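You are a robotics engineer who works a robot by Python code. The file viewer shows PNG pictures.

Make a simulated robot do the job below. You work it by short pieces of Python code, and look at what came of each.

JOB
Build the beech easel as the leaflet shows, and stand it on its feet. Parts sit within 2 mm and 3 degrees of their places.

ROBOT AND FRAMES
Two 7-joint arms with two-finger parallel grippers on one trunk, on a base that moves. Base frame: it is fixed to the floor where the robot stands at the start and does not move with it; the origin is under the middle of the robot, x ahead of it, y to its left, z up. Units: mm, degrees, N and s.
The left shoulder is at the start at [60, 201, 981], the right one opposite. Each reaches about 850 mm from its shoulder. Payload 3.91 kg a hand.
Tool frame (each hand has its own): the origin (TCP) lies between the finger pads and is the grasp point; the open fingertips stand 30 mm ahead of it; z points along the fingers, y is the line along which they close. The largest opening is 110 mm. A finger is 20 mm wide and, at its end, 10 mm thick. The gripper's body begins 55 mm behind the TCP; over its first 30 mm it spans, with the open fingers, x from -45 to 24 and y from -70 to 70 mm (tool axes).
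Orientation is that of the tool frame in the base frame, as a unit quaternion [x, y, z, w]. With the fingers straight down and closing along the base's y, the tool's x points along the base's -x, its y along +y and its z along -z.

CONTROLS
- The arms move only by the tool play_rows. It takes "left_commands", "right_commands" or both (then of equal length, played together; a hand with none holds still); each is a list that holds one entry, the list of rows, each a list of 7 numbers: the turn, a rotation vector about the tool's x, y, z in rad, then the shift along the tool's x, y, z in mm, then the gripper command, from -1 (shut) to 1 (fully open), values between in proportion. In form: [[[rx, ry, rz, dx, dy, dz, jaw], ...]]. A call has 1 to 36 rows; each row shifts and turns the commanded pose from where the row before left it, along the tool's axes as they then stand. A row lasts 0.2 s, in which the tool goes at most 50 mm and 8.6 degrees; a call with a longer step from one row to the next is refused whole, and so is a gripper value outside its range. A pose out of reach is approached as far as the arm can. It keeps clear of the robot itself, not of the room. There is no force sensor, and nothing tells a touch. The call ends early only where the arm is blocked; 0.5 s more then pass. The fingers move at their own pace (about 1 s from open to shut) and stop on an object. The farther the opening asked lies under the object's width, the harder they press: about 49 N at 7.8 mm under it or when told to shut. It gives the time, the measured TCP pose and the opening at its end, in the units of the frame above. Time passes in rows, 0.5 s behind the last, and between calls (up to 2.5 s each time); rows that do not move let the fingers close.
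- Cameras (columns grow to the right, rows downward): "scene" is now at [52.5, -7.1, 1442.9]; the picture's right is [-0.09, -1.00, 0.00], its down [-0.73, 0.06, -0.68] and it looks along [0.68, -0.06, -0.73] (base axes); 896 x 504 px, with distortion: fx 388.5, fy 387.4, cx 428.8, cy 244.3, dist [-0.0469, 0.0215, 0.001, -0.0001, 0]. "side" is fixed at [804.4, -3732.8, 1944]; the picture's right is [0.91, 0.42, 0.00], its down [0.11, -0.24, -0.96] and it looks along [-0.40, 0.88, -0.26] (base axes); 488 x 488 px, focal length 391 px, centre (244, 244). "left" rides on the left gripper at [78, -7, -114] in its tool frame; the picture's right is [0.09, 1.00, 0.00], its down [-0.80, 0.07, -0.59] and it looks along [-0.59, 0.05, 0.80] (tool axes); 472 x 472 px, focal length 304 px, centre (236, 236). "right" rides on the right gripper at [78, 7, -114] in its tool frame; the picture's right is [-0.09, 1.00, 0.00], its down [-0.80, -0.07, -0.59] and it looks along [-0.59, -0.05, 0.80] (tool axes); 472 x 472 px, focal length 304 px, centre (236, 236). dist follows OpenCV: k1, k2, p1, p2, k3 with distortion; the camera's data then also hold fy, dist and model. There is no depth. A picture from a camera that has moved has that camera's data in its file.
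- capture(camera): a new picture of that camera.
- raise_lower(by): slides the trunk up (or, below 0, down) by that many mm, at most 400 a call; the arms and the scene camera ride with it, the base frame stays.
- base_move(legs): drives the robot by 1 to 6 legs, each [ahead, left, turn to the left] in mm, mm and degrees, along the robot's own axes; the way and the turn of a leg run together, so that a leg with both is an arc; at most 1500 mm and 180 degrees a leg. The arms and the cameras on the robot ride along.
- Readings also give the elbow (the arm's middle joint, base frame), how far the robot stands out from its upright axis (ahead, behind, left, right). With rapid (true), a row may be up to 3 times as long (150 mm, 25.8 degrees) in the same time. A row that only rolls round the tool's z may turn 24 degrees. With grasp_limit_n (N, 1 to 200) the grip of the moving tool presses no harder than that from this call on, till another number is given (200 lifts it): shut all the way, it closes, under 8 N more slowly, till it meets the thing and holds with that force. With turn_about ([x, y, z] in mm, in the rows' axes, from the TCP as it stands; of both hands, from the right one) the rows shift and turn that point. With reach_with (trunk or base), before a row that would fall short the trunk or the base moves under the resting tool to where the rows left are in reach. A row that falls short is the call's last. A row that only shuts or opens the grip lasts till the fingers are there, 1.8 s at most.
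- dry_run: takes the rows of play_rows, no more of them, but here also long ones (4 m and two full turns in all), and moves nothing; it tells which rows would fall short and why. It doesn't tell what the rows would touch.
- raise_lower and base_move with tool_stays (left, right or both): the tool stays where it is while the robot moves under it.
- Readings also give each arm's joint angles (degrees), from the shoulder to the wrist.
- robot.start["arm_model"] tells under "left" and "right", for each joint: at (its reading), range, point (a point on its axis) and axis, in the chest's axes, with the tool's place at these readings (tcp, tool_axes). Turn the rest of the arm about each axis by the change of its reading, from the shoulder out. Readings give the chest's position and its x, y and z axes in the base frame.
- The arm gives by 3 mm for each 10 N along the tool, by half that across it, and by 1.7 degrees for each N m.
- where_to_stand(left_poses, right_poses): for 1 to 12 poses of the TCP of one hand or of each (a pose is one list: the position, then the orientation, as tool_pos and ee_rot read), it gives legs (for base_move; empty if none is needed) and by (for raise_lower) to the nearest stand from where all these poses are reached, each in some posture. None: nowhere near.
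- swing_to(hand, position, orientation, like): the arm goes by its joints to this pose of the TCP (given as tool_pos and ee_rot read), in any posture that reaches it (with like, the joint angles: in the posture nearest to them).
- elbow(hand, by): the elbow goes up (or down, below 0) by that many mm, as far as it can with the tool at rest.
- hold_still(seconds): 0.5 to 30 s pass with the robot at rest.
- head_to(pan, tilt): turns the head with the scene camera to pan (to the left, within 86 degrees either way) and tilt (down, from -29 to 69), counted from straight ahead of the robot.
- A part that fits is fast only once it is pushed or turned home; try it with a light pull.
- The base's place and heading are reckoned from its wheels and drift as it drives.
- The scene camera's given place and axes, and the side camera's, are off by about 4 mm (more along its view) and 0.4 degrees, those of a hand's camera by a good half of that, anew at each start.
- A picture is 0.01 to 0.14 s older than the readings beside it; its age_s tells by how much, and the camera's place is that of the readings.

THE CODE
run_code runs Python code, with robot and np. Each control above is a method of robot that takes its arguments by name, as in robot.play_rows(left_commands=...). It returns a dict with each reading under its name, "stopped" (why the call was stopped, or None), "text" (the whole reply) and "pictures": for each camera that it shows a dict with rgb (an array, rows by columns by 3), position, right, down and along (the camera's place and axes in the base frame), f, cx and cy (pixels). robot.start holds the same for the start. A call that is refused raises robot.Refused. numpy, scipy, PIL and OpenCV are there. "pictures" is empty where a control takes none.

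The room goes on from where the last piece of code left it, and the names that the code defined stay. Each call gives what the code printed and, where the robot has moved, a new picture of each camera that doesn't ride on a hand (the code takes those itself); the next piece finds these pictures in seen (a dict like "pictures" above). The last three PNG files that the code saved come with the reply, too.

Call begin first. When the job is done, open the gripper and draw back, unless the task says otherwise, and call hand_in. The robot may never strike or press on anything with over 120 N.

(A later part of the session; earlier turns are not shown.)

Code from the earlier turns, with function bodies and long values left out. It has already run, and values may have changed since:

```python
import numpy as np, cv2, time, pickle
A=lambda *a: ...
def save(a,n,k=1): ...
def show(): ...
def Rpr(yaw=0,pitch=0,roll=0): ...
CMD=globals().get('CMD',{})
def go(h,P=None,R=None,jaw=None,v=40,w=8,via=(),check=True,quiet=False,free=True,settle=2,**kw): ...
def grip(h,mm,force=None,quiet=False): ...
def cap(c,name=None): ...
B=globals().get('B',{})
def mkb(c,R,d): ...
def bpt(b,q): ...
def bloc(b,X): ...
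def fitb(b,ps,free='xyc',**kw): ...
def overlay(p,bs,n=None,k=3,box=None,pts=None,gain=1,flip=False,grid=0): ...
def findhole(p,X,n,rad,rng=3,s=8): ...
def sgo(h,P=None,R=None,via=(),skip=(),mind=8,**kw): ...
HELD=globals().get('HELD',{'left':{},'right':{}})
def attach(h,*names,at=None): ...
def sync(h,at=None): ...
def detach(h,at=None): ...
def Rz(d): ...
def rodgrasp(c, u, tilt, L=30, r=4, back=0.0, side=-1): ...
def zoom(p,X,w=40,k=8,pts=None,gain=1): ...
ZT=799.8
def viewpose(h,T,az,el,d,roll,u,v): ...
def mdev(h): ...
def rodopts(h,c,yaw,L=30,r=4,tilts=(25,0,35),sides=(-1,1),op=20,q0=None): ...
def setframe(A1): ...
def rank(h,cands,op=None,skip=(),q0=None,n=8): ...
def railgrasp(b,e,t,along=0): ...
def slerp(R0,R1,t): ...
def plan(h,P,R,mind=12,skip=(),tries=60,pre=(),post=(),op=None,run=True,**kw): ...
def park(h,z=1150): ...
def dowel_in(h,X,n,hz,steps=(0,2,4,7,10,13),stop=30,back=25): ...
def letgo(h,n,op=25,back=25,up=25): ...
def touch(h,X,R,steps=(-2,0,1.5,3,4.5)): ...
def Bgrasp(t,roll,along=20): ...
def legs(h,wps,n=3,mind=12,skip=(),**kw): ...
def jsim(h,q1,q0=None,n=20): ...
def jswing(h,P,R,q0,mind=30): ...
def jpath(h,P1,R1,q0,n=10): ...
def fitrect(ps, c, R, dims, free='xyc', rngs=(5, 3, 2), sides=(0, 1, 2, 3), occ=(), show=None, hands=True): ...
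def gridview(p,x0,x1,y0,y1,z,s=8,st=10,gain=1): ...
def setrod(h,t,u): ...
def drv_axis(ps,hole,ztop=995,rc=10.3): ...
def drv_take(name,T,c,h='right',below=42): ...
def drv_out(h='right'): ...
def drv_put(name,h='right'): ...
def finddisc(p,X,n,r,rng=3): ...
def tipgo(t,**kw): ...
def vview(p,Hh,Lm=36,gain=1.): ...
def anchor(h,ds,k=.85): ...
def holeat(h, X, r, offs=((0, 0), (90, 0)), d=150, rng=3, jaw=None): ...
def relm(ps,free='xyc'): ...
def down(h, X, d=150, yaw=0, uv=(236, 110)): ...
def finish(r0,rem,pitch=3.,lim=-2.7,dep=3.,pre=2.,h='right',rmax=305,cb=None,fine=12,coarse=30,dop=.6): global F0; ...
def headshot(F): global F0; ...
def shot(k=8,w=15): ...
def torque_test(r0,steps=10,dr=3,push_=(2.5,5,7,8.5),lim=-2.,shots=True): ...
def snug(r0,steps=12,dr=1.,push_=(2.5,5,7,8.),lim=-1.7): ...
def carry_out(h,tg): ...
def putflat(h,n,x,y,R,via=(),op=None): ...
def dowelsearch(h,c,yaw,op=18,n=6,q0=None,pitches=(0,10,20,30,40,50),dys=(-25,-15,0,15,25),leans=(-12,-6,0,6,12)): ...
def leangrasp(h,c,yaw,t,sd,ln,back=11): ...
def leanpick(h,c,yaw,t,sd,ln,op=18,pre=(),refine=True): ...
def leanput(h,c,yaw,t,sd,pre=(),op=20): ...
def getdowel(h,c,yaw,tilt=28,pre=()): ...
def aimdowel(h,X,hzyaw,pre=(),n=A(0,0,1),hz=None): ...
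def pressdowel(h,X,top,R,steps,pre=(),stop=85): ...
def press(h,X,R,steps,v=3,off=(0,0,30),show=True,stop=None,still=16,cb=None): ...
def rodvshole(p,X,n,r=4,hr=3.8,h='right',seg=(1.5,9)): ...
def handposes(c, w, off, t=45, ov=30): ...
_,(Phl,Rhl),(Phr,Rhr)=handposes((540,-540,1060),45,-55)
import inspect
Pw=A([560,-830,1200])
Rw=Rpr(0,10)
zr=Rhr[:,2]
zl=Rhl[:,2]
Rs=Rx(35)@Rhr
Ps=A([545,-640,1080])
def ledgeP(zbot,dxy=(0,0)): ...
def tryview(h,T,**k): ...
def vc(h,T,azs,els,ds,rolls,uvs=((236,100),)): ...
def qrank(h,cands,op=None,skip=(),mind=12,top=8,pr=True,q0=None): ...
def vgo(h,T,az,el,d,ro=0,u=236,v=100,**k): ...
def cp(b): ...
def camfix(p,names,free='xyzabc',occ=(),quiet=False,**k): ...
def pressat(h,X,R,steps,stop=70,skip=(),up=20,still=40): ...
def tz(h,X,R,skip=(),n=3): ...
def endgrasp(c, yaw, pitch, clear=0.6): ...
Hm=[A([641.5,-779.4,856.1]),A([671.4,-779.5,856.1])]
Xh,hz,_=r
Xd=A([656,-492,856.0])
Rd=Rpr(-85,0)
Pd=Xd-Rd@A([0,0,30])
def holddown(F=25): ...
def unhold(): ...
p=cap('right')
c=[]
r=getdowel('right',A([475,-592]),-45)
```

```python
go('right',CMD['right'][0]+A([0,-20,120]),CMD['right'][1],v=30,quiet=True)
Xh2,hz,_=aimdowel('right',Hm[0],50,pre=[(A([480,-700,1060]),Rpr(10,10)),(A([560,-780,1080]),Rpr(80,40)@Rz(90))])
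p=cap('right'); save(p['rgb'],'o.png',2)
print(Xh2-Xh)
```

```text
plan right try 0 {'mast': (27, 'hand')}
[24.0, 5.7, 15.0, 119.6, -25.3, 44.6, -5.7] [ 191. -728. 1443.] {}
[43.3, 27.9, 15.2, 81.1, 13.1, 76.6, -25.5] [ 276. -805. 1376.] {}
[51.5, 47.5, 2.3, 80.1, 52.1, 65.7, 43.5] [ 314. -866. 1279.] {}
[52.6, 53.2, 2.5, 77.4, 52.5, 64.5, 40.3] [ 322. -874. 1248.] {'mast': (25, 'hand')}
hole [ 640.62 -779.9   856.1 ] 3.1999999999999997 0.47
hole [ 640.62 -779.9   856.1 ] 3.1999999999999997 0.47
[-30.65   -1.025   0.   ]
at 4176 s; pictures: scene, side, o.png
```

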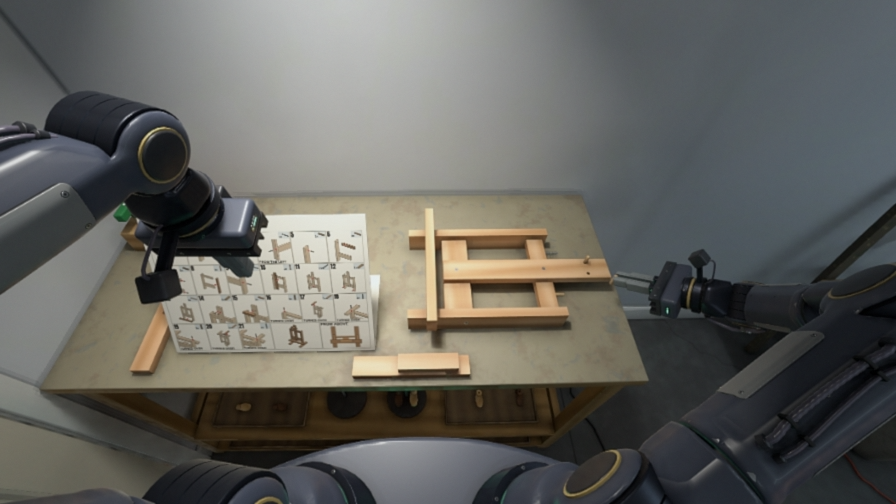

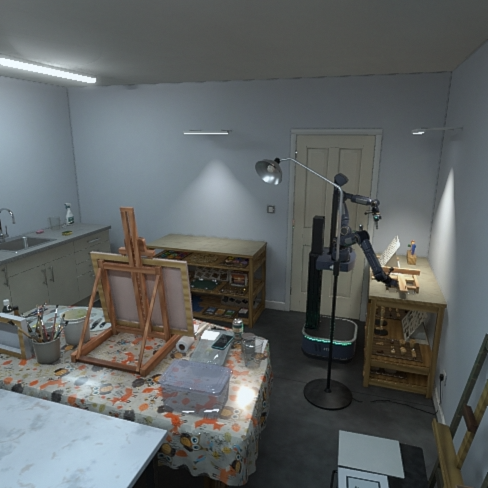

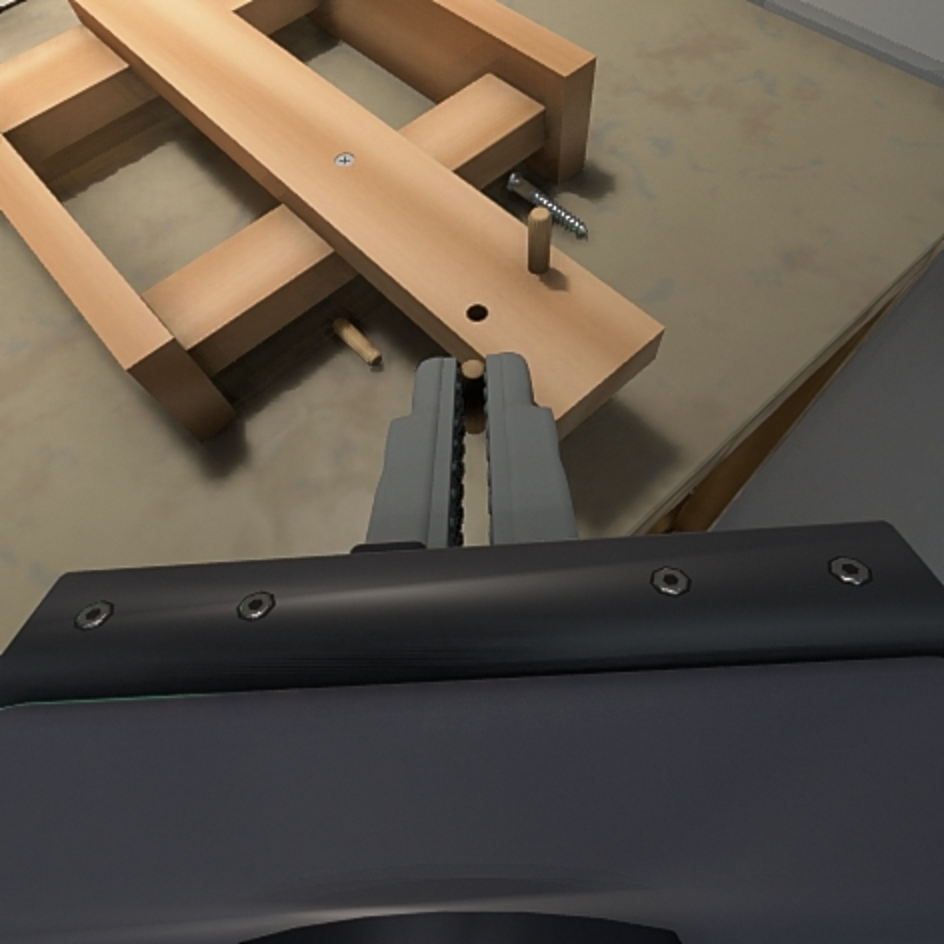

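```python
holddown(25)
r=dowel_in('right',Xh2+hz*0.3,A([0,0,1.]),hz,steps=(0,2,4,6,8,10,12),stop=25)
p=cap('right'); save(p['rgb'],'o.png',2)
```

```text
plan left try 0 {}
left at [ 656.6 -491.7  886.4] err [0.6 0.3 7.9] rot [ 0.1 -0.1  0.2] open 0.0 elb [ 479. -280. 1249.] 
cmd 0.0 went 1.0 F~-5 lat [0.1 0.8 0. ] rot [ 0.1 -0.  -0. ] 6.1
cmd 2.0 went 1.6 F~3 lat [0.1 0.2 0. ] rot [ 0.1 -0.3 -0.1] 6.1
cmd 4.0 went 3.0 F~7 lat [ 0.8 -0.1  0. ] rot [ 0.1 -0.3  0. ] 6.1
cmd 6.0 went 4.0 F~12 lat [ 1.1 -0.4  0. ] rot [ 0.2 -0.3 -0.1] 6.1
cmd 8.0 went 4.6 F~21 lat [ 0.8 -0.3  0. ] rot [ 0.4 -0.5  0. ] 6.1
cmd 10.0 went 5.5 F~26 lat [ 0.1 -0.5  0. ] rot [ 0.5 -0.6  0. ] 6.1
went 5.5 dev [ 0.4 -0.8  1.4] [ 0.  -0.2 -0.1]
at 4190 s; pictures: scene, side, o.png
```

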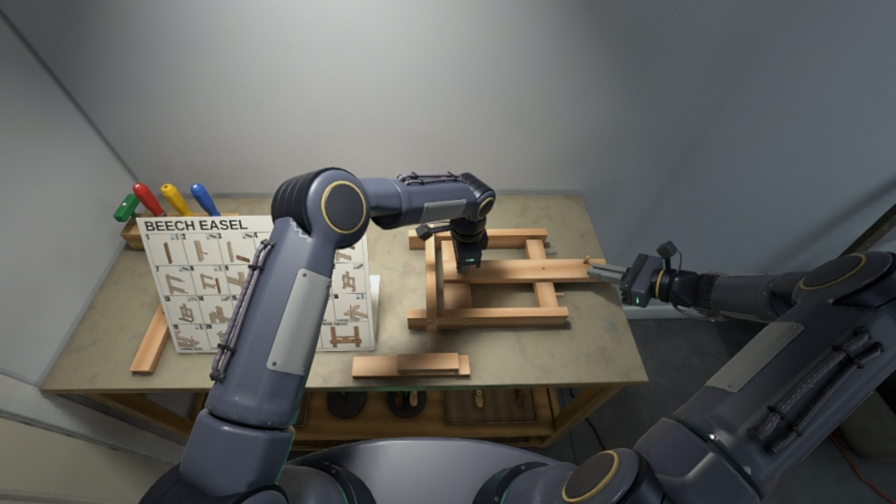

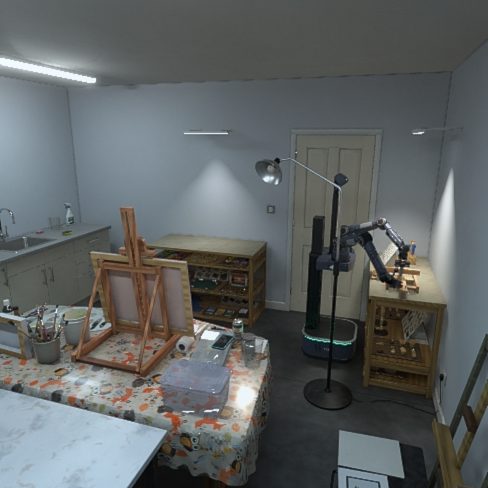

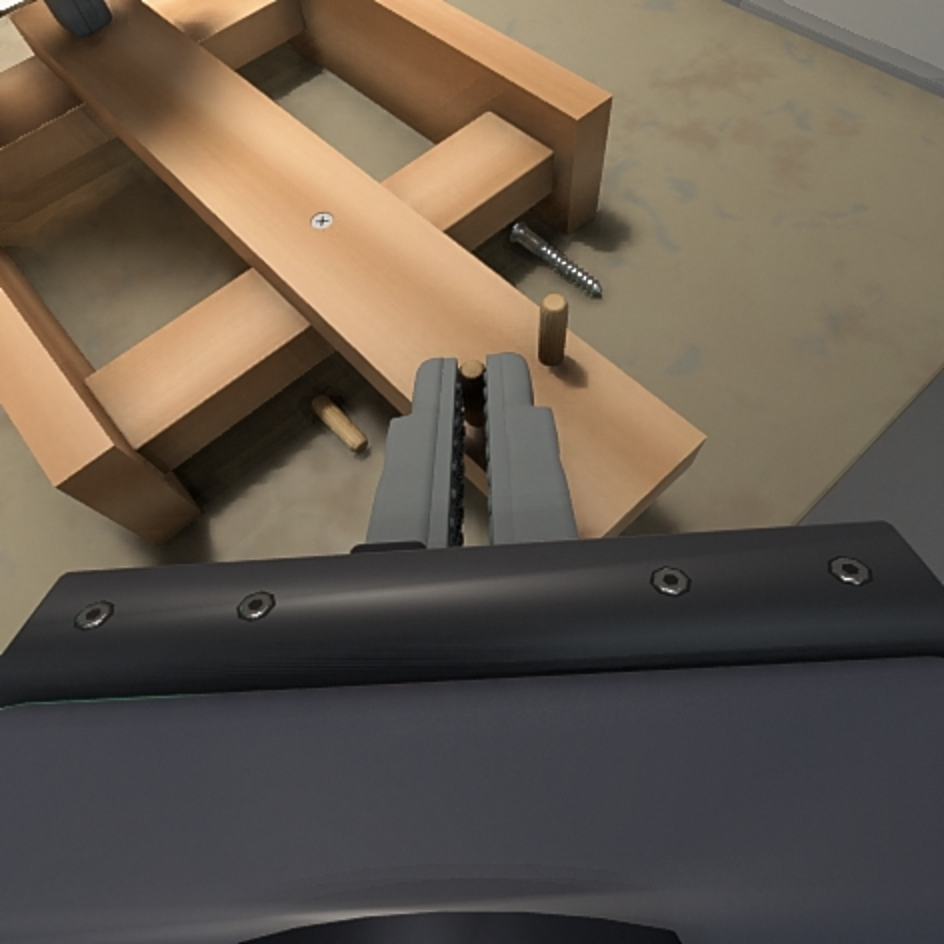

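```python
letgo('right',A([0,0,1.]),op=20)
p=cap('right'); save(p['rgb'],'o.png',2)
Hm=[A([641.0,-779.9,856.1]),A([671.0,-779.8,856.1])]
B['d1']=mkb(Hm[1]+A([0,0,11.5]),np.eye(3),A([8.,8,23])); B['d0']=mkb(Hm[0]+A([0,0,12]),np.eye(3),A([8.,8,24]))
go('right',CMD['right'][0]+A([-20,-10,90]),CMD['right'][1],v=30,quiet=True)
go('left',Pd-A([0,0,9.5]),Rd,v=4,free=False)
grip('right',0)
plan('right',A([600,-800,1040]),Rpr(80,40)@Rz(90))
Rq=Rpr(0,0)
plan('right',Hm[0]+A([0,0,100]),Rq)
show()
```

```text
left at [ 656.8 -492.   886.4] err [ 0.8 -0.   9.9] rot [-0.  -0.2  0.2] open 0.0 elb [ 479. -280. 1249.] 
right opening 0.2 dev [-0.4  1.8 -0. ] [ 0.   0.3 -0.2]
plan right try 0 {}
plan right try 0 {}
left [ 657.904 -491.699  885.2  ] z [ 0.003 -0.    -1.   ] x [-0.09   0.996 -0.   ] open 0.0 q [-19.9, 76.5, 15.3, 59.1, -39.0, 60.4, -34.6]
right [ 642.181 -779.921  956.3  ] z [ 0.  0. -1.] x [-1.    -0.007  0.   ] open 0.2 q [15.0, 43.8, -3.5, 76.8, -20.6, 54.9, -7.8]
at 4201 s; pictures: scene, side, o.png
```

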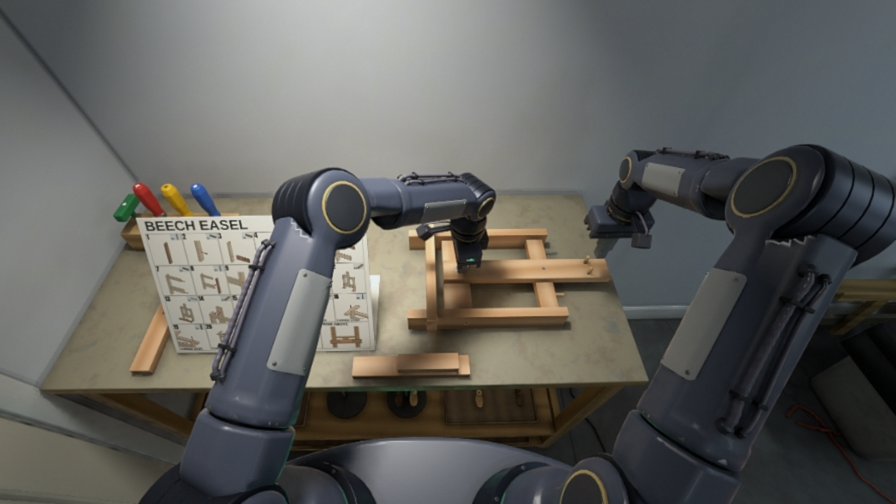

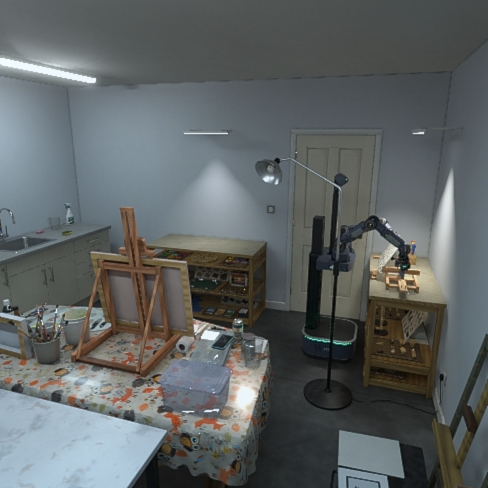

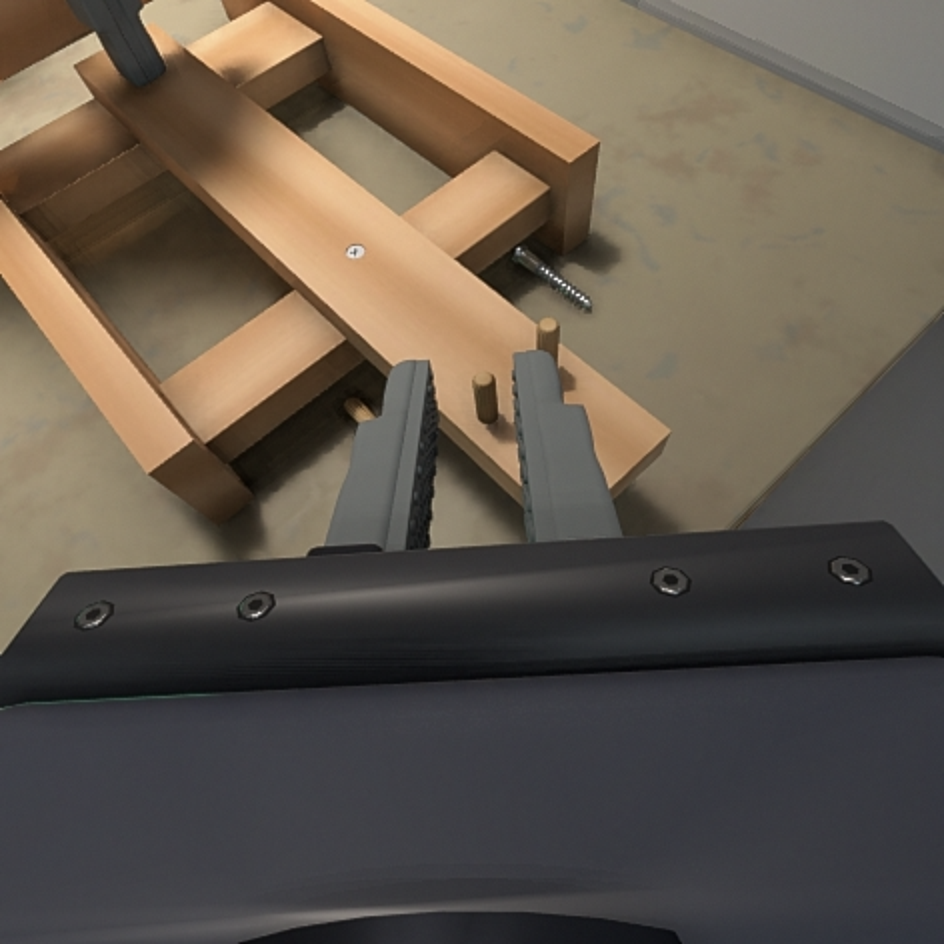

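```python
print('near'); r=pressat('right',Hm[0]+A([0,0,24.3]),Rq,(-2,2,6,10,13,16,19,22),stop=54,skip=('d0','d1'),up=15)
print('far'); r=pressat('right',Hm[1]+A([0,0,22.6]),Rq,(-2,2,6,10,13,16,19,21),stop=54,skip=('d0','d1'),up=15)
```

```text
near
cmd -2.0 went -2.6 F~2 lat [0.2 0.4]
cmd 2.0 went 1.7 F~1 lat [-0.4  1.6]
cmd 6.0 went 2.2 F~13 lat [0.6 1. ]
cmd 10.0 went 2.9 F~24 lat [-0.4  0.4]
cmd 13.0 went 3.9 F~30 lat [-0.7  0.8]
cmd 16.0 went 5.9 F~34 lat [0.4 0.4]
cmd 19.0 went 6.5 F~42 lat [-0.4  0.8]
cmd 22.0 went 6.6 F~51 lat [-0.4  0.8]
far
cmd -2.0 went -2.1 F~0 lat [0.1 0.2]
cmd 2.0 went -2.0 F~13 lat [0.1 0.3]
cmd 6.0 went 0.3 F~19 lat [ 0.1 -0.5]
cmd 10.0 went 2.6 F~25 lat [1.  0.3]
cmd 13.0 went 2.9 F~34 lat [1.1 0.7]
cmd 16.0 went 4.5 F~38 lat [0.4 0.7]
cmd 19.0 went 4.5 F~48 lat [0.5 0.7]
cmd 21.0 went 5.5 F~52 lat [-0.3  1.4]
at 4220 s; pictures: scene, side
```

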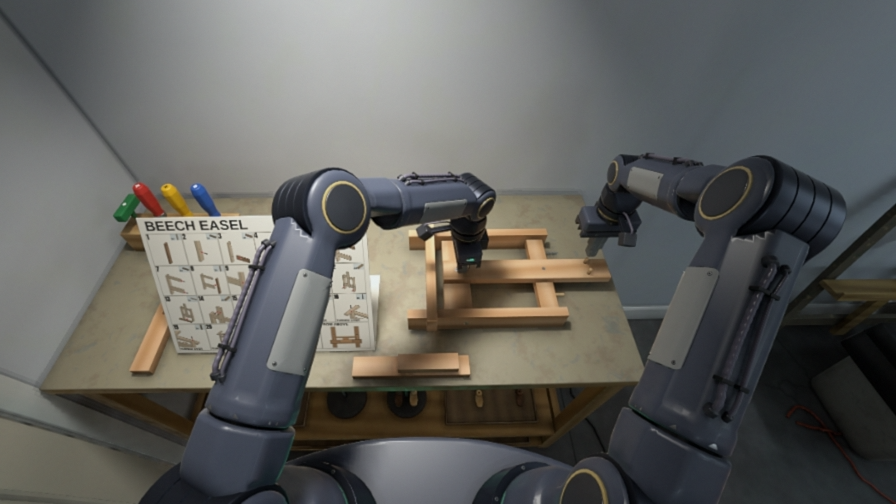

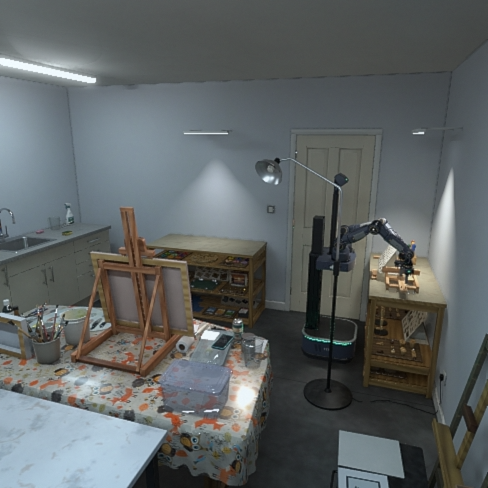

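```python
print('far',tz('right',Hm[1]+A([0,0,17.8]),Rq,skip=('d0','d1'),n=2))
print('near',tz('right',Hm[0]+A([0,0,17.8]),Rq,skip=('d0','d1'),n=2))
go('right',A([656,-745,925]),Rq,quiet=True)
print('mast',tz('right',A([656,-745,856]),Rq,skip=('mast',),n=2))
go('right',A([656,-745,1000]),Rq,quiet=True)
B['d1']=mkb(Hm[1]+A([0,0,9]),np.eye(3),A([8.,8,18])); B['d0']=mkb(Hm[0]+A([0,0,9]),np.eye(3),A([8.,8,18]))
unhold()
plan('right',Pw,Rw)
print(B['clamp'],B['f1'])
```

```text
far (array([873.92, 874.5 ]), np.float64(874.21))
near (array([874.24, 873.86]), np.float64(874.05))
mast (array([856.13, 855.75]), np.float64(855.94))
plan right try 0 {}
right at [ 562.  -831.2 1198.9] err [ 2.  -1.2 -1.1] rot [ 0.  -0.   0.5] open 0.2 elb [ 228. -732. 1438.] DEVIATES
{'c': array([ 450.89, -410.  ,  828.3 ]), 'R': array([[-0.001, -1.   ,  0.   ],
       [ 1.   , -0.001, -0.   ],
       [ 0.   ,  0.   ,  1.   ]]), 'd': array([120.,  32.,  18.])} {'c': array([ 451.032, -377.769,  808.82 ]), 'R': array([[ 0.001, -1.   ,  0.   ],
       [ 1.   ,  0.001,  0.   ],
       [ 0.   ,  0.   ,  1.   ]]), 'd': array([237.637,  40.049,  18.   ])}
at 4242 s; pictures: scene, side
```

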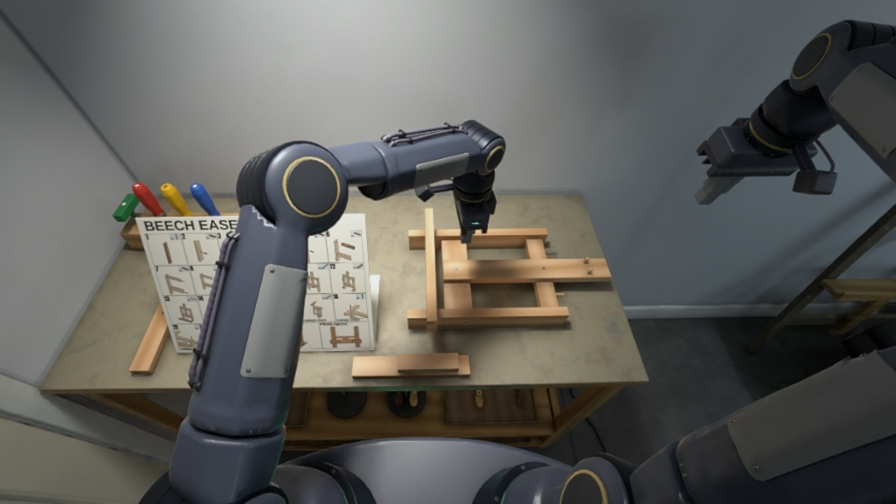

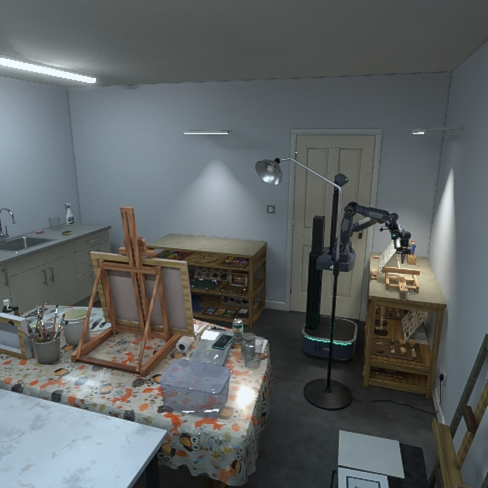

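```python
grip('left',50)
Rl=Rpr(-90,0)
B['f1']['d'][2]=20; B['f1']['c'][2]=ZT+10; B['clamp']['d'][2]=20; B['clamp']['c'][2]=ZT+30
plan('left',A([451,-385,960]),Rl,op=50)
p=cap('left'); pc1=p
overlay(p,[B['clamp'],B['f1']],'o.png',k=2)
P,R=viewpose('left',B['clamp']['c'],-60,35,240,0,236,120)
plan('left',P,R,op=50); pc2=cap('left')
overlay(pc2,[B['clamp'],B['f1']],'o2.png',k=2)
```

```text
left opening 50.1 dev [ 0.4  0.6 -1. ] [0.2 0.1 0.1]
plan left try 0 {}
plan left try 0 {}
at 4247 s; pictures: scene, side, o.png, o2.png
```

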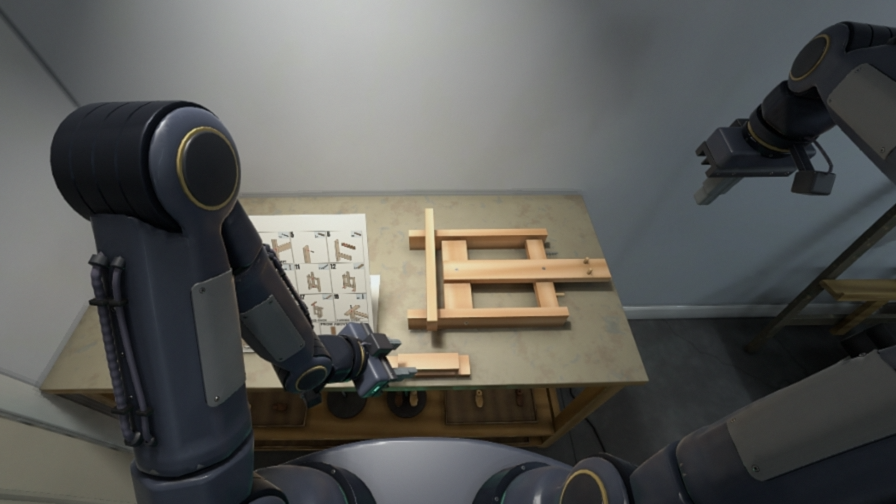

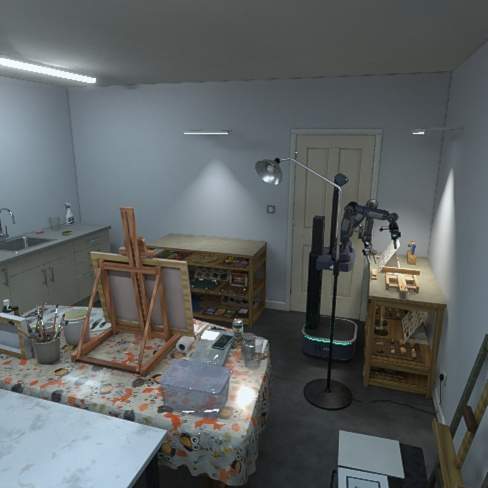

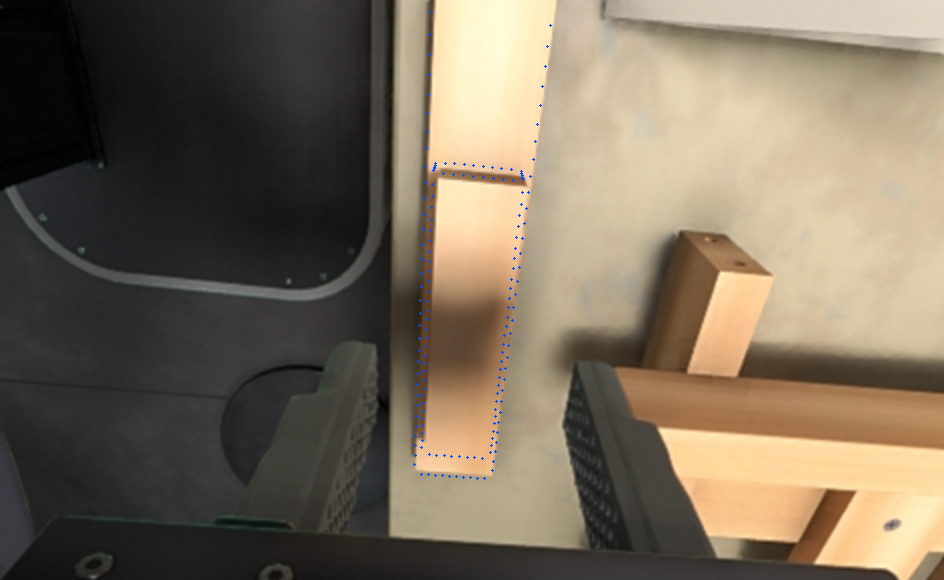

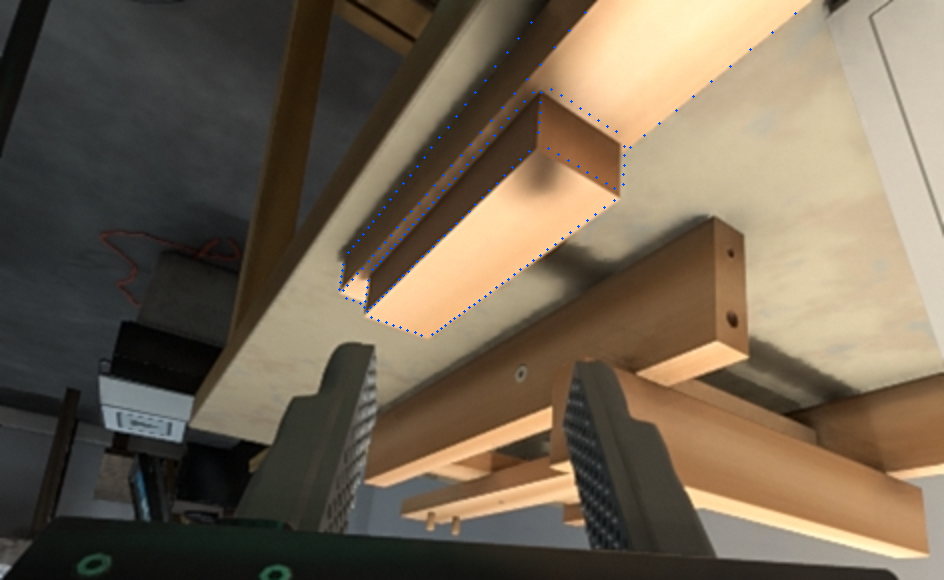

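```python
r=fitb(cp(B['clamp']),[pc1,pc2],free='xyzc',occ=[B['f1']])
B['clamp']['c'][:2]=r['c'][:2]
cc=B['clamp']['c']; Pl=A([cc[0],cc[1]+41,ZT+54.5])
plan('left',Pl+A([0,0,60]),Rl,op=50)
anchor('left',[mdev('left')],0.7)
sgo('left',Pl,Rl,v=12,mind=3,skip=('clamp','f1'))
grip('left',0,force=200)
attach('left','clamp')
go('left',Pl+A([0,0,15]),Rl,v=8,quiet=True)
go('left',Pl+A([-15,0,70]),Rl,v=20,quiet=True)
go('left',Pl+A([-10,-30,180]),Rl,v=30,quiet=True)
sync('left'); p=cap('left'); overlay(p,[B['clamp']],'o.png',k=2)
print(HELD['left'])
```

```text
fit xyzc [ 1.5  -2.9  -1.14 -0.17] n 174 inl 0.83 c [ 452.4 -412.9  828.7] d [120.  32.  20.] ax [0.003 1.    0.   ]
plan left try 0 {}
left at [ 450.9 -371.7  855.4] err [-1.5  0.2  1.1] rot [ 0.2 -0.   0. ] open 50.1 elb [ 438. -231. 1341.] 
left opening 31.5 dev [0.8 0.8 1.5] [-0.1 -0.1 -0.1]
{'clamp': {'c': array([-41.087,   0.277,  24.691]), 'R': array([[ 1., -0.,  0.],
       [-0., -1.,  0.],
       [ 0., -0., -1.]]), 'd': array([120.,  32.,  20.])}}
at 4256 s; pictures: scene, side, o.png
```

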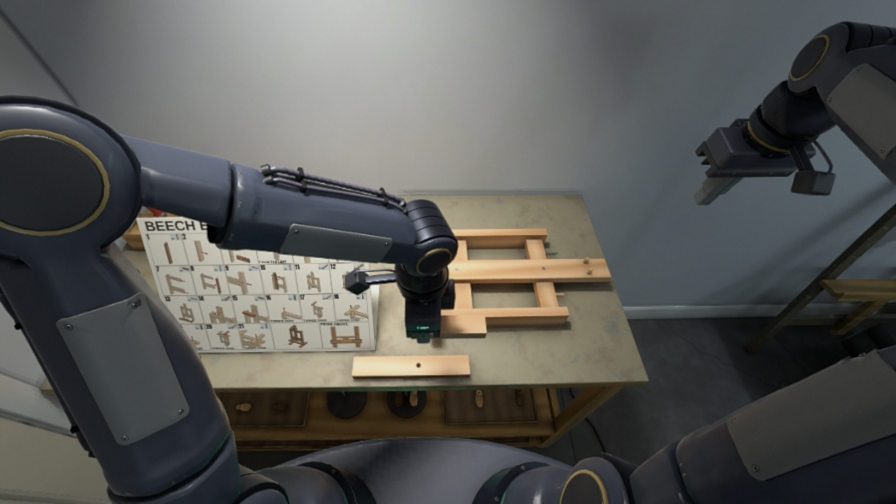

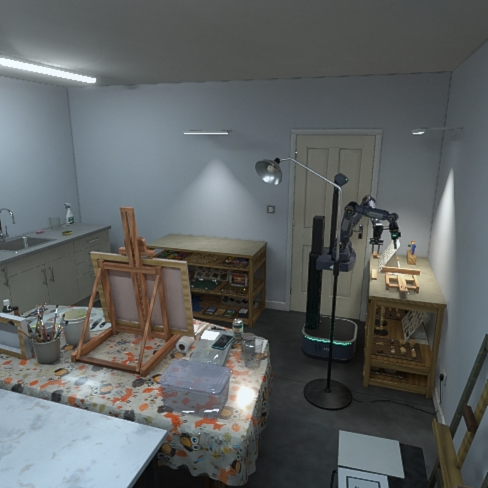

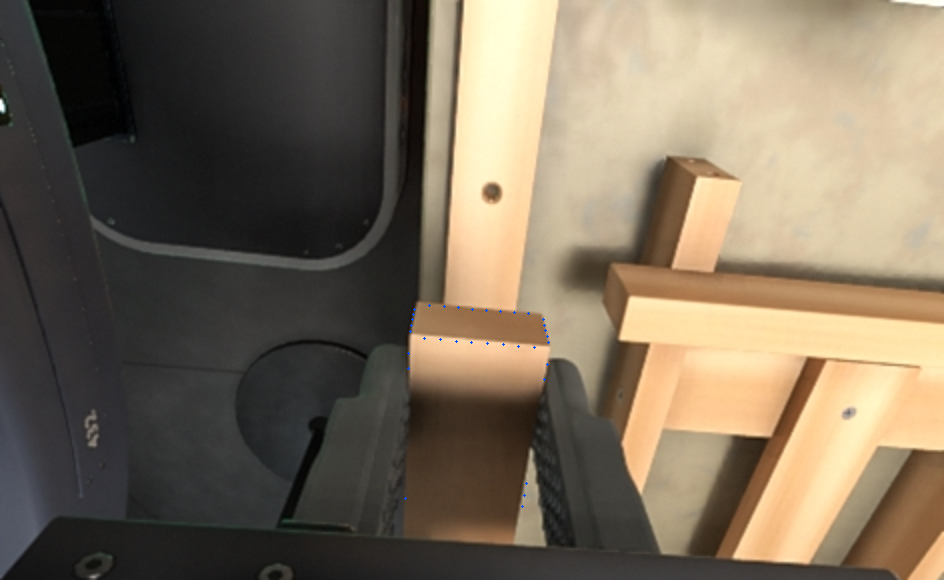

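```python
HELD['left']['clamp']['c']=A([-40.6,0,25.6])
cH=A([540,-540,1060.])
Phl=cH-Rhl@HELD['left']['clamp']['c']
plan('left',Phl,Rhl,v=30,w=6)
anchor('left',[mdev('left')],0.7)
sync('left'); print(B['clamp']['c'])
grip('right',42)
Phr2=B['clamp']['c']-zr*26.5+A([4,0,0])
plan('right',Phr2-zr*50,Rhr,op=42)
anchor('right',[mdev('right')],0.7)
p=cap('right'); overlay(p,[B['clamp']],'o.png',k=2)
r=fitb(cp(B['clamp']),[p],free='xyz'); print(Rhr.T@(r['c']-B['clamp']['c']))
```

```text
plan left try 0 {}
[ 540.295 -539.608 1060.4  ]
right opening 41.9 dev [ 1.8 -0.2 -0.2] [0.  0.1 0.5]
plan right try 0 {'ohand': (26, 'hand')}
fit xyz [ 1.41  1.39 -1.51] n 87 inl 0.99 c [ 541.7 -538.2 1058.9] d [120.  32.  20.] ax [-1.    -0.001  0.001]
[-1.408 -0.086  2.046]
at 4263 s; pictures: scene, side, o.png
```

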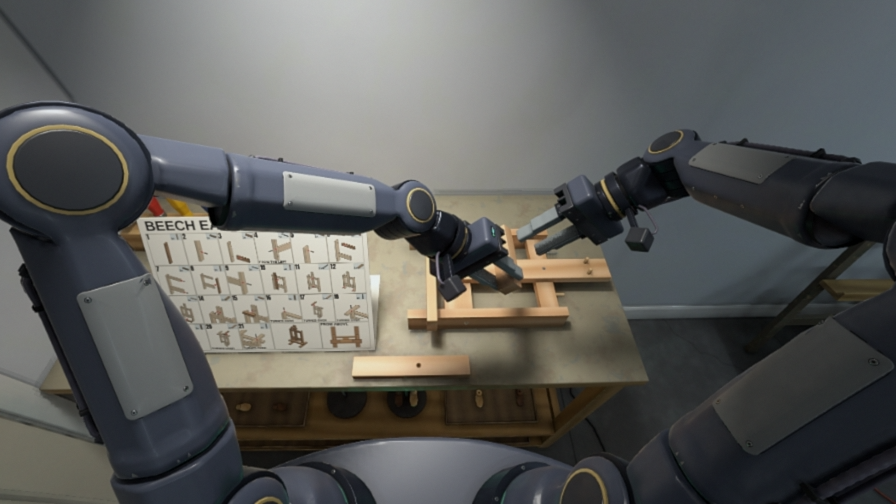

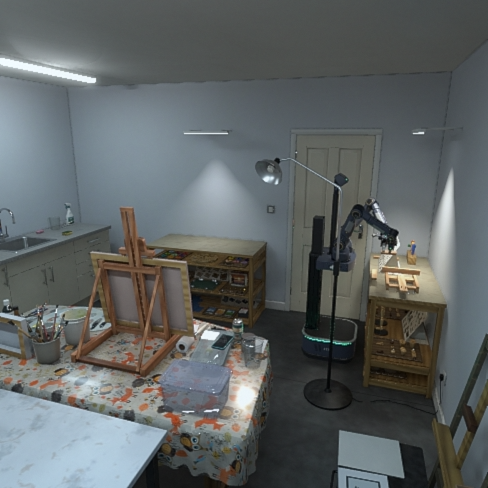

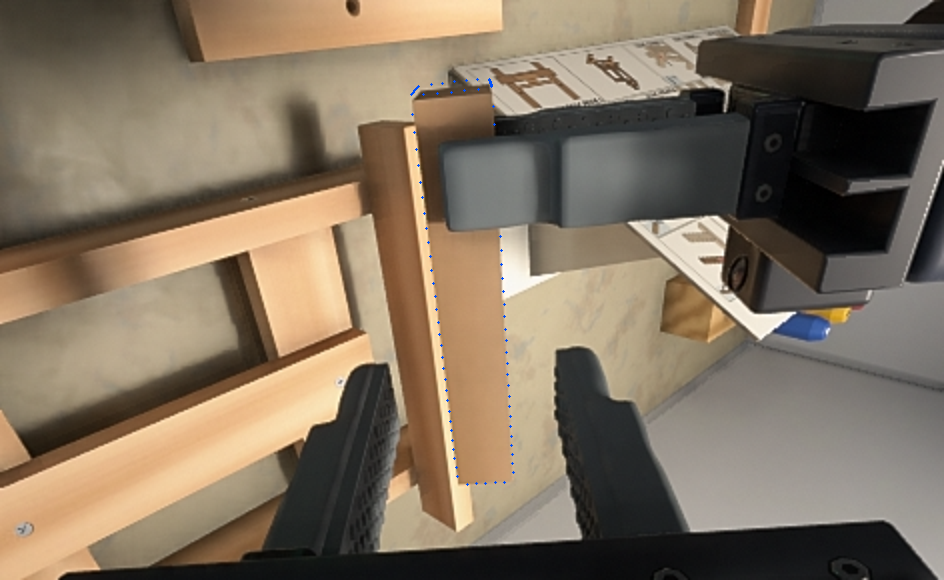

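```python
cfit=r['c'].copy()
Phr2=cfit-zr*27+A([2,0,0])
go('right',Phr2-zr*25,Rhr,v=20,quiet=True)
go('right',Phr2,Rhr,v=10)
grip('right',0,force=200)
sync('left'); detach('left')
B['clamp']['c']=cfit
attach('right','clamp')
HELD['right']['clamp']['c'][1]=0
HELD['right']['clamp']['R']=A([[-1,0,0],[0,0,1],[0,1,0]]).astype(float)
grip('left',48)
go('left',Phl-zl*70,Rhl,v=20)
p=cap('right'); sync('right'); overlay(p,[B['clamp']],'o.png',k=2)
print(HELD['right'])
sgo('right',Ps,Rs,v=30,w=6); sync('right')
Hc=bpt(B['clamp'],[0,16,0])
pe=vgo('left',Hc,-90,5,200,0,op=48)
overlay(pe,[B['clamp']],'o2.png',k=2)
```

```text
right at [ 543.7 -557.1 1079.5] err [0.  0.2 1.5] rot [-0.1 -0.1  0.1] open 41.9 elb [ 295. -742. 1408.] 
right opening 18.7 dev [-0.8 -0.7 -0.3] [ 0.1 -0.1  0.2]
left opening 48.1 dev [ 0.3  0.5 -1.2] [0.1 0.1 0.1]
left at [ 499.2 -471.6 1128.2] err [-0.2  0.8  0.6] rot [0.1 0.1 0.1] open 48.1 elb [ 331. -101. 1414.] 
{'clamp': {'c': array([ 1.98 ,  0.   , 27.143]), 'R': array([[-1.,  0.,  0.],
       [ 0.,  0.,  1.],
       [ 0.,  1.,  0.]]), 'd': array([120.,  32.,  20.])}}
right at [ 544.3 -641.4 1079.1] err [-0.7 -1.4 -0.9] rot [0.  0.3 0. ] open 18.7 elb [ 318. -819. 1338.] 
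plan left try 0 {}
at 4275 s; pictures: scene, side, o.png, o2.png
```

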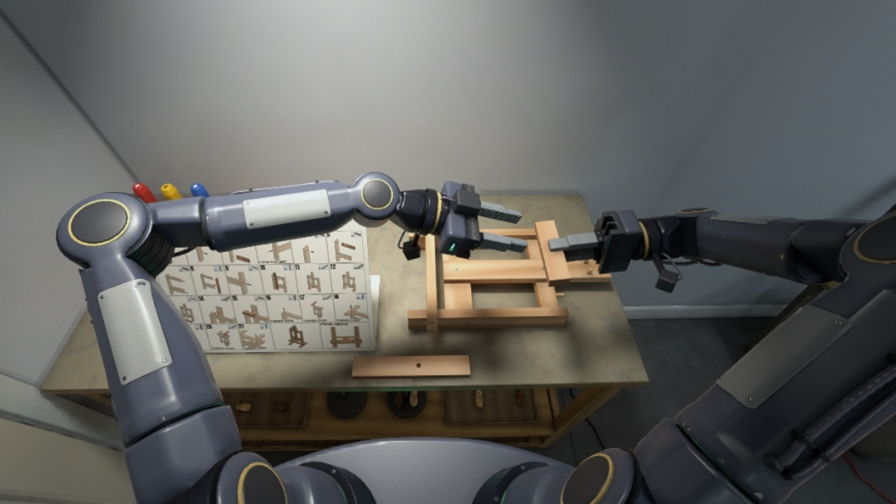

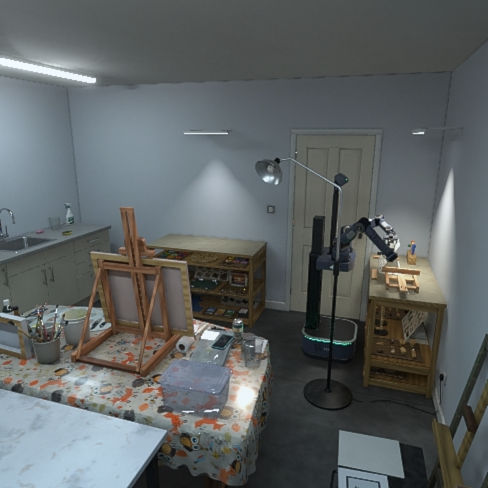

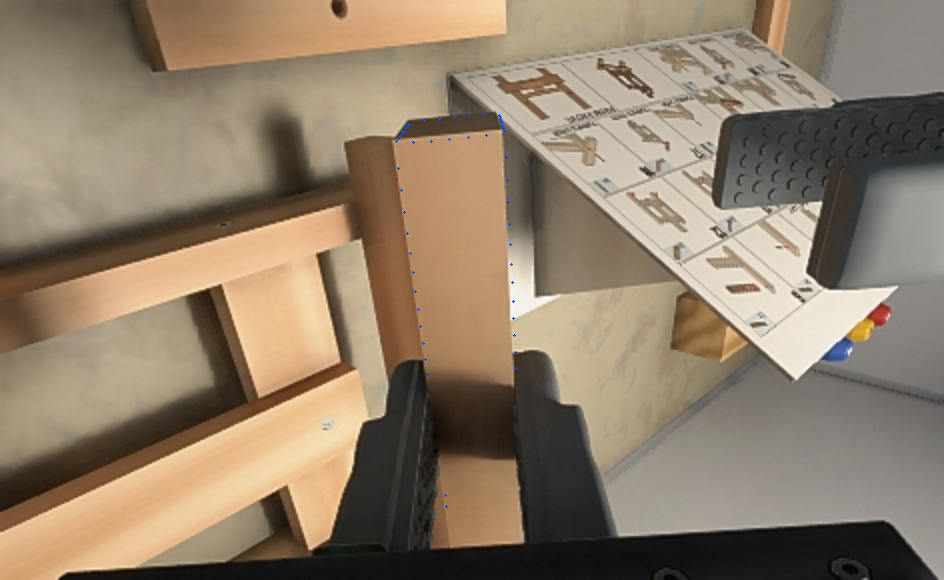

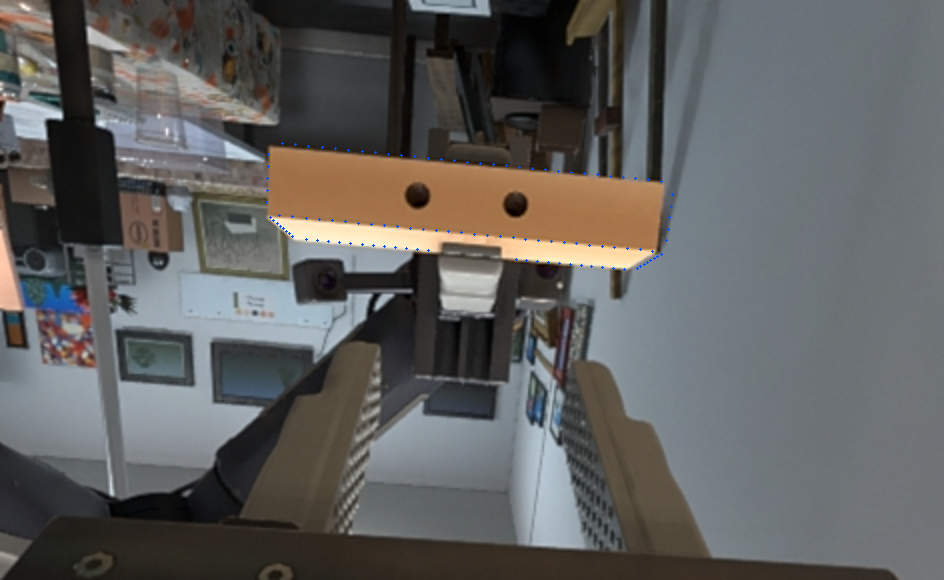

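```python
bl=fitb(cp(B['clamp']),[pe],free='xyzabc')
for s in (-15,15):
    r=findhole(pe,bpt(bl,[s,16,0]),bl['R'][:,1],4); print(bloc(bl,r[0]))
park('left')
mc=(Hm[0]+Hm[1])/2
hc=HELD['right']['clamp']
Rc=Rz(0.0)@Rpr(0,0)
def clampP(zbot,dxy=(0,0)):
    return A([mc[0]+dxy[0],mc[1]+dxy[1],zbot+16])-Rc@hc['c']
plan('right',clampP(905),Rc,v=30,w=6)
anchor('right',[mdev('right')],0.7)
go('right',clampP(881),Rc,v=10)
sync('right'); pr=cap('right'); overlay(pr,[B['clamp'],B['mast'],B['urail']],'o.png',k=2)
```

```text
fit xyzabc [-1.29 -4.59  0.18 -0.52  0.37 -0.65] n 116 inl 1.0 c [ 541.6 -618.1 1075.3] d [120.  32.  20.] ax [ 1.    -0.011 -0.007]
[-15.125  16.     -0.001]
[14.875 16.    -0.001]
plan left try 0 {}
left home None [-6.9, -11.1, 7.3, 113.7, -21.3, 73.0, 17.8]
plan right try 0 {}
right at [ 657.3 -779.5  923.9] err [-0.7  0.4 -0.2] rot [0.  0.1 0.1] open 18.7 elb [ 420. -719. 1325.]
at 4285 s; pictures: scene, side, o.png
```

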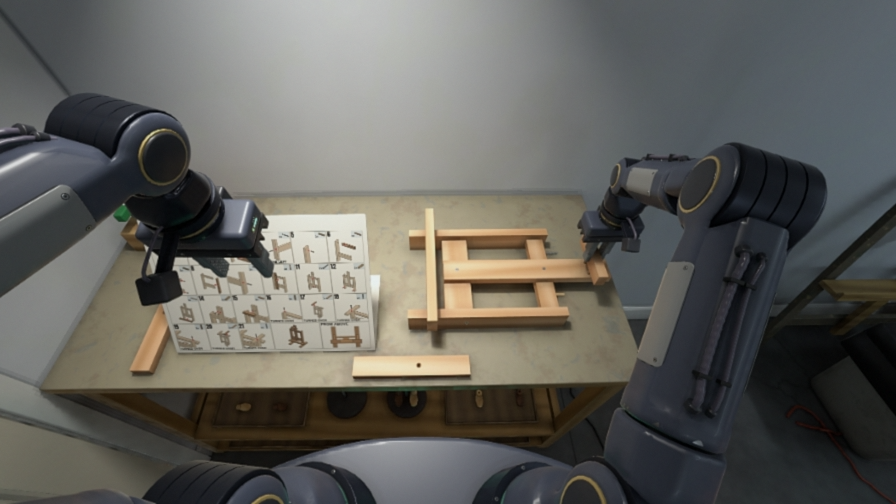

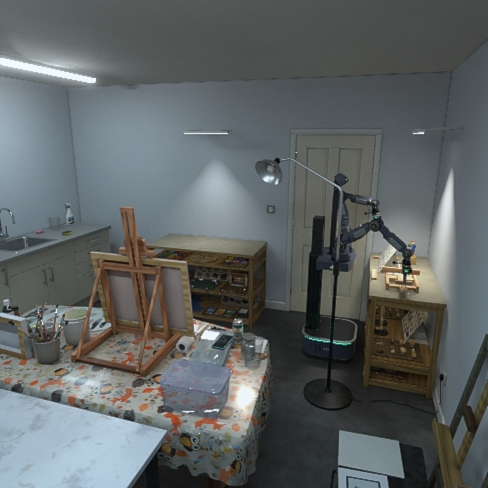

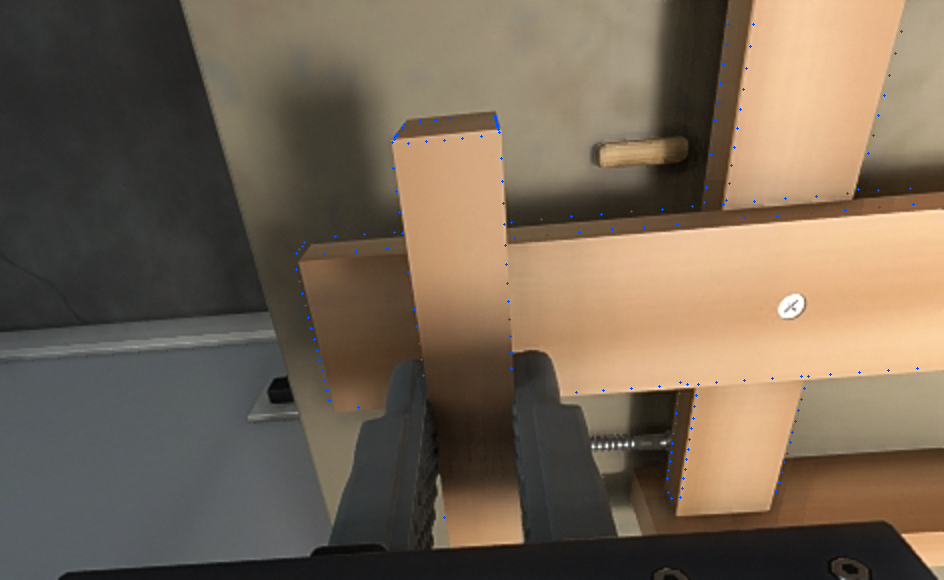

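```python
T=A([mc[0],mc[1],875])
ca_=qrank('left',vc('left',T,(-90,-75,-60,-45,-30),(12,22),(200,240),(0,-25)),op=48,top=30)
```

```text
(-90, 12, 240, 0, 236, 100) 27 {'ohand': (27, 'hand'), 'mast': (42, 'hand'), 'leaflet': (57, 'fore')} [-13, 87, 27, 52, 31, 34, -102]
(-90, 12, 240, -25, 236, 100) 18 {'ohand': (18, 'hand'), 'mast': (36, 'hand'), 'leaflet': (55, 'fore')} [-17, 93, 19, 36, 37, 50, -77]
(-75, 12, 240, 0, 236, 100) 29 {'ohand': (29, 'hand'), 'mast': (45, 'hand'), 'B': (47, 'hand')} [-4, 88, 45, 72, -34, 3, -45]
(-75, 12, 240, -25, 236, 100) 17 {'ohand': (17, 'hand'), 'leaflet': (42, 'fore'), 'mast': (46, 'hand')} [-6, 89, 41, 64, 21, 15, -73]
(-60, 12, 240, 0, 236, 100) 28 {'ohand': (28, 'hand'), 'B': (43, 'hand'), 'clamp': (44, 'hand')} [-39, 76, -2, 82, -26, -28, 3]
(-60, 12, 240, -25, 236, 100) 26 {'ohand': (26, 'hand'), 'B': (37, 'hand'), 'mast': (52, 'hand')} [-27, 77, 7, 79, -44, -26, 31]
(-45, 12, 240, 0, 236, 100) 29 {'ohand': (29, 'hand'), 'clamp': (31, 'hand'), 'B': (53, 'hand')} [-54, 78, -10, 84, 12, -32, -10]
(-45, 12, 240, -25, 236, 100) 36 {'ohand': (36, 'hand'), 'clamp': (41, 'hand'), 'mast': (52, 'hand')} [-43, 77, -3, 85, -3, -35, 16]
(-45, 22, 240, 0, 236, 100) 12 {'ohand': (12, 'hand'), 'clamp': (32, 'hand'), 'oarm': (63, 'fore')} [-64, 78, -26, 77, -9, -12, 25]
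(-45, 22, 240, -25, 236, 100) 21 {'ohand': (21, 'hand'), 'clamp': (44, 'hand'), 'mast': (66, 'hand')} [-49, 74, -10, 79, -7, -16, 28]
(-30, 12, 240, -25, 236, 100) 29 {'ohand': (29, 'hand'), 'clamp': (31, 'hand'), 'mast': (55, 'hand')} [-58, 80, -9, 83, 32, -38, 6]
11 of 40
at 4285 s; pictures: none, as the robot has not moved
```

```python
pl1=vgo('left',T,-88,12,240,0,op=48)
q=camfix(pl1,['mast','urail','A','B'],occ=[B['clamp']],free='xyz')
bl=fitb(cp(B['clamp']),[q],free='xz'); print(bl['c']-A([mc[0],mc[1],0]))
overlay(q,[bl,B['mast']],'o.png',k=2,pts=[h_+A([0,0,18]) for h_ in Hm])
pts=[bpt(bl,[s,16,0]) for s in (-15,15)]+[bpt(bl,[s,y,10]) for s in (-60,60) for y in (-16,0,16)]+[bpt(bl,[s,y,-10]) for s in (-60,60) for y in (-16,0,16)]+[h_+A([dx,0,z]) for h_ in Hm for dx in (-4,4) for z in (2,8,14)]
save(zoom(q,T+A([0,0,8]),w=90,k=6,pts=pts),'z.png')
```

```text
plan left try 0 {'leaflet': (27, 'fore'), 'ohand': (27, 'hand')}
fit xyz [ 1.12 -2.55 -0.11] n 55 inl 0.96 c [ 657.3 -642.8  846.5] d [380.6  52.   18. ] ax [-0.003 -1.     0.   ]
fit xz [-3.02  0.19] n 58 inl 1.0 c [ 652.8 -779.8  897.1] d [120.  32.  20.] ax [ 1.  0. -0.]
[ -3.156   0.072 897.13 ]
at 4290 s; pictures: scene, side, o.png, z.png
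```

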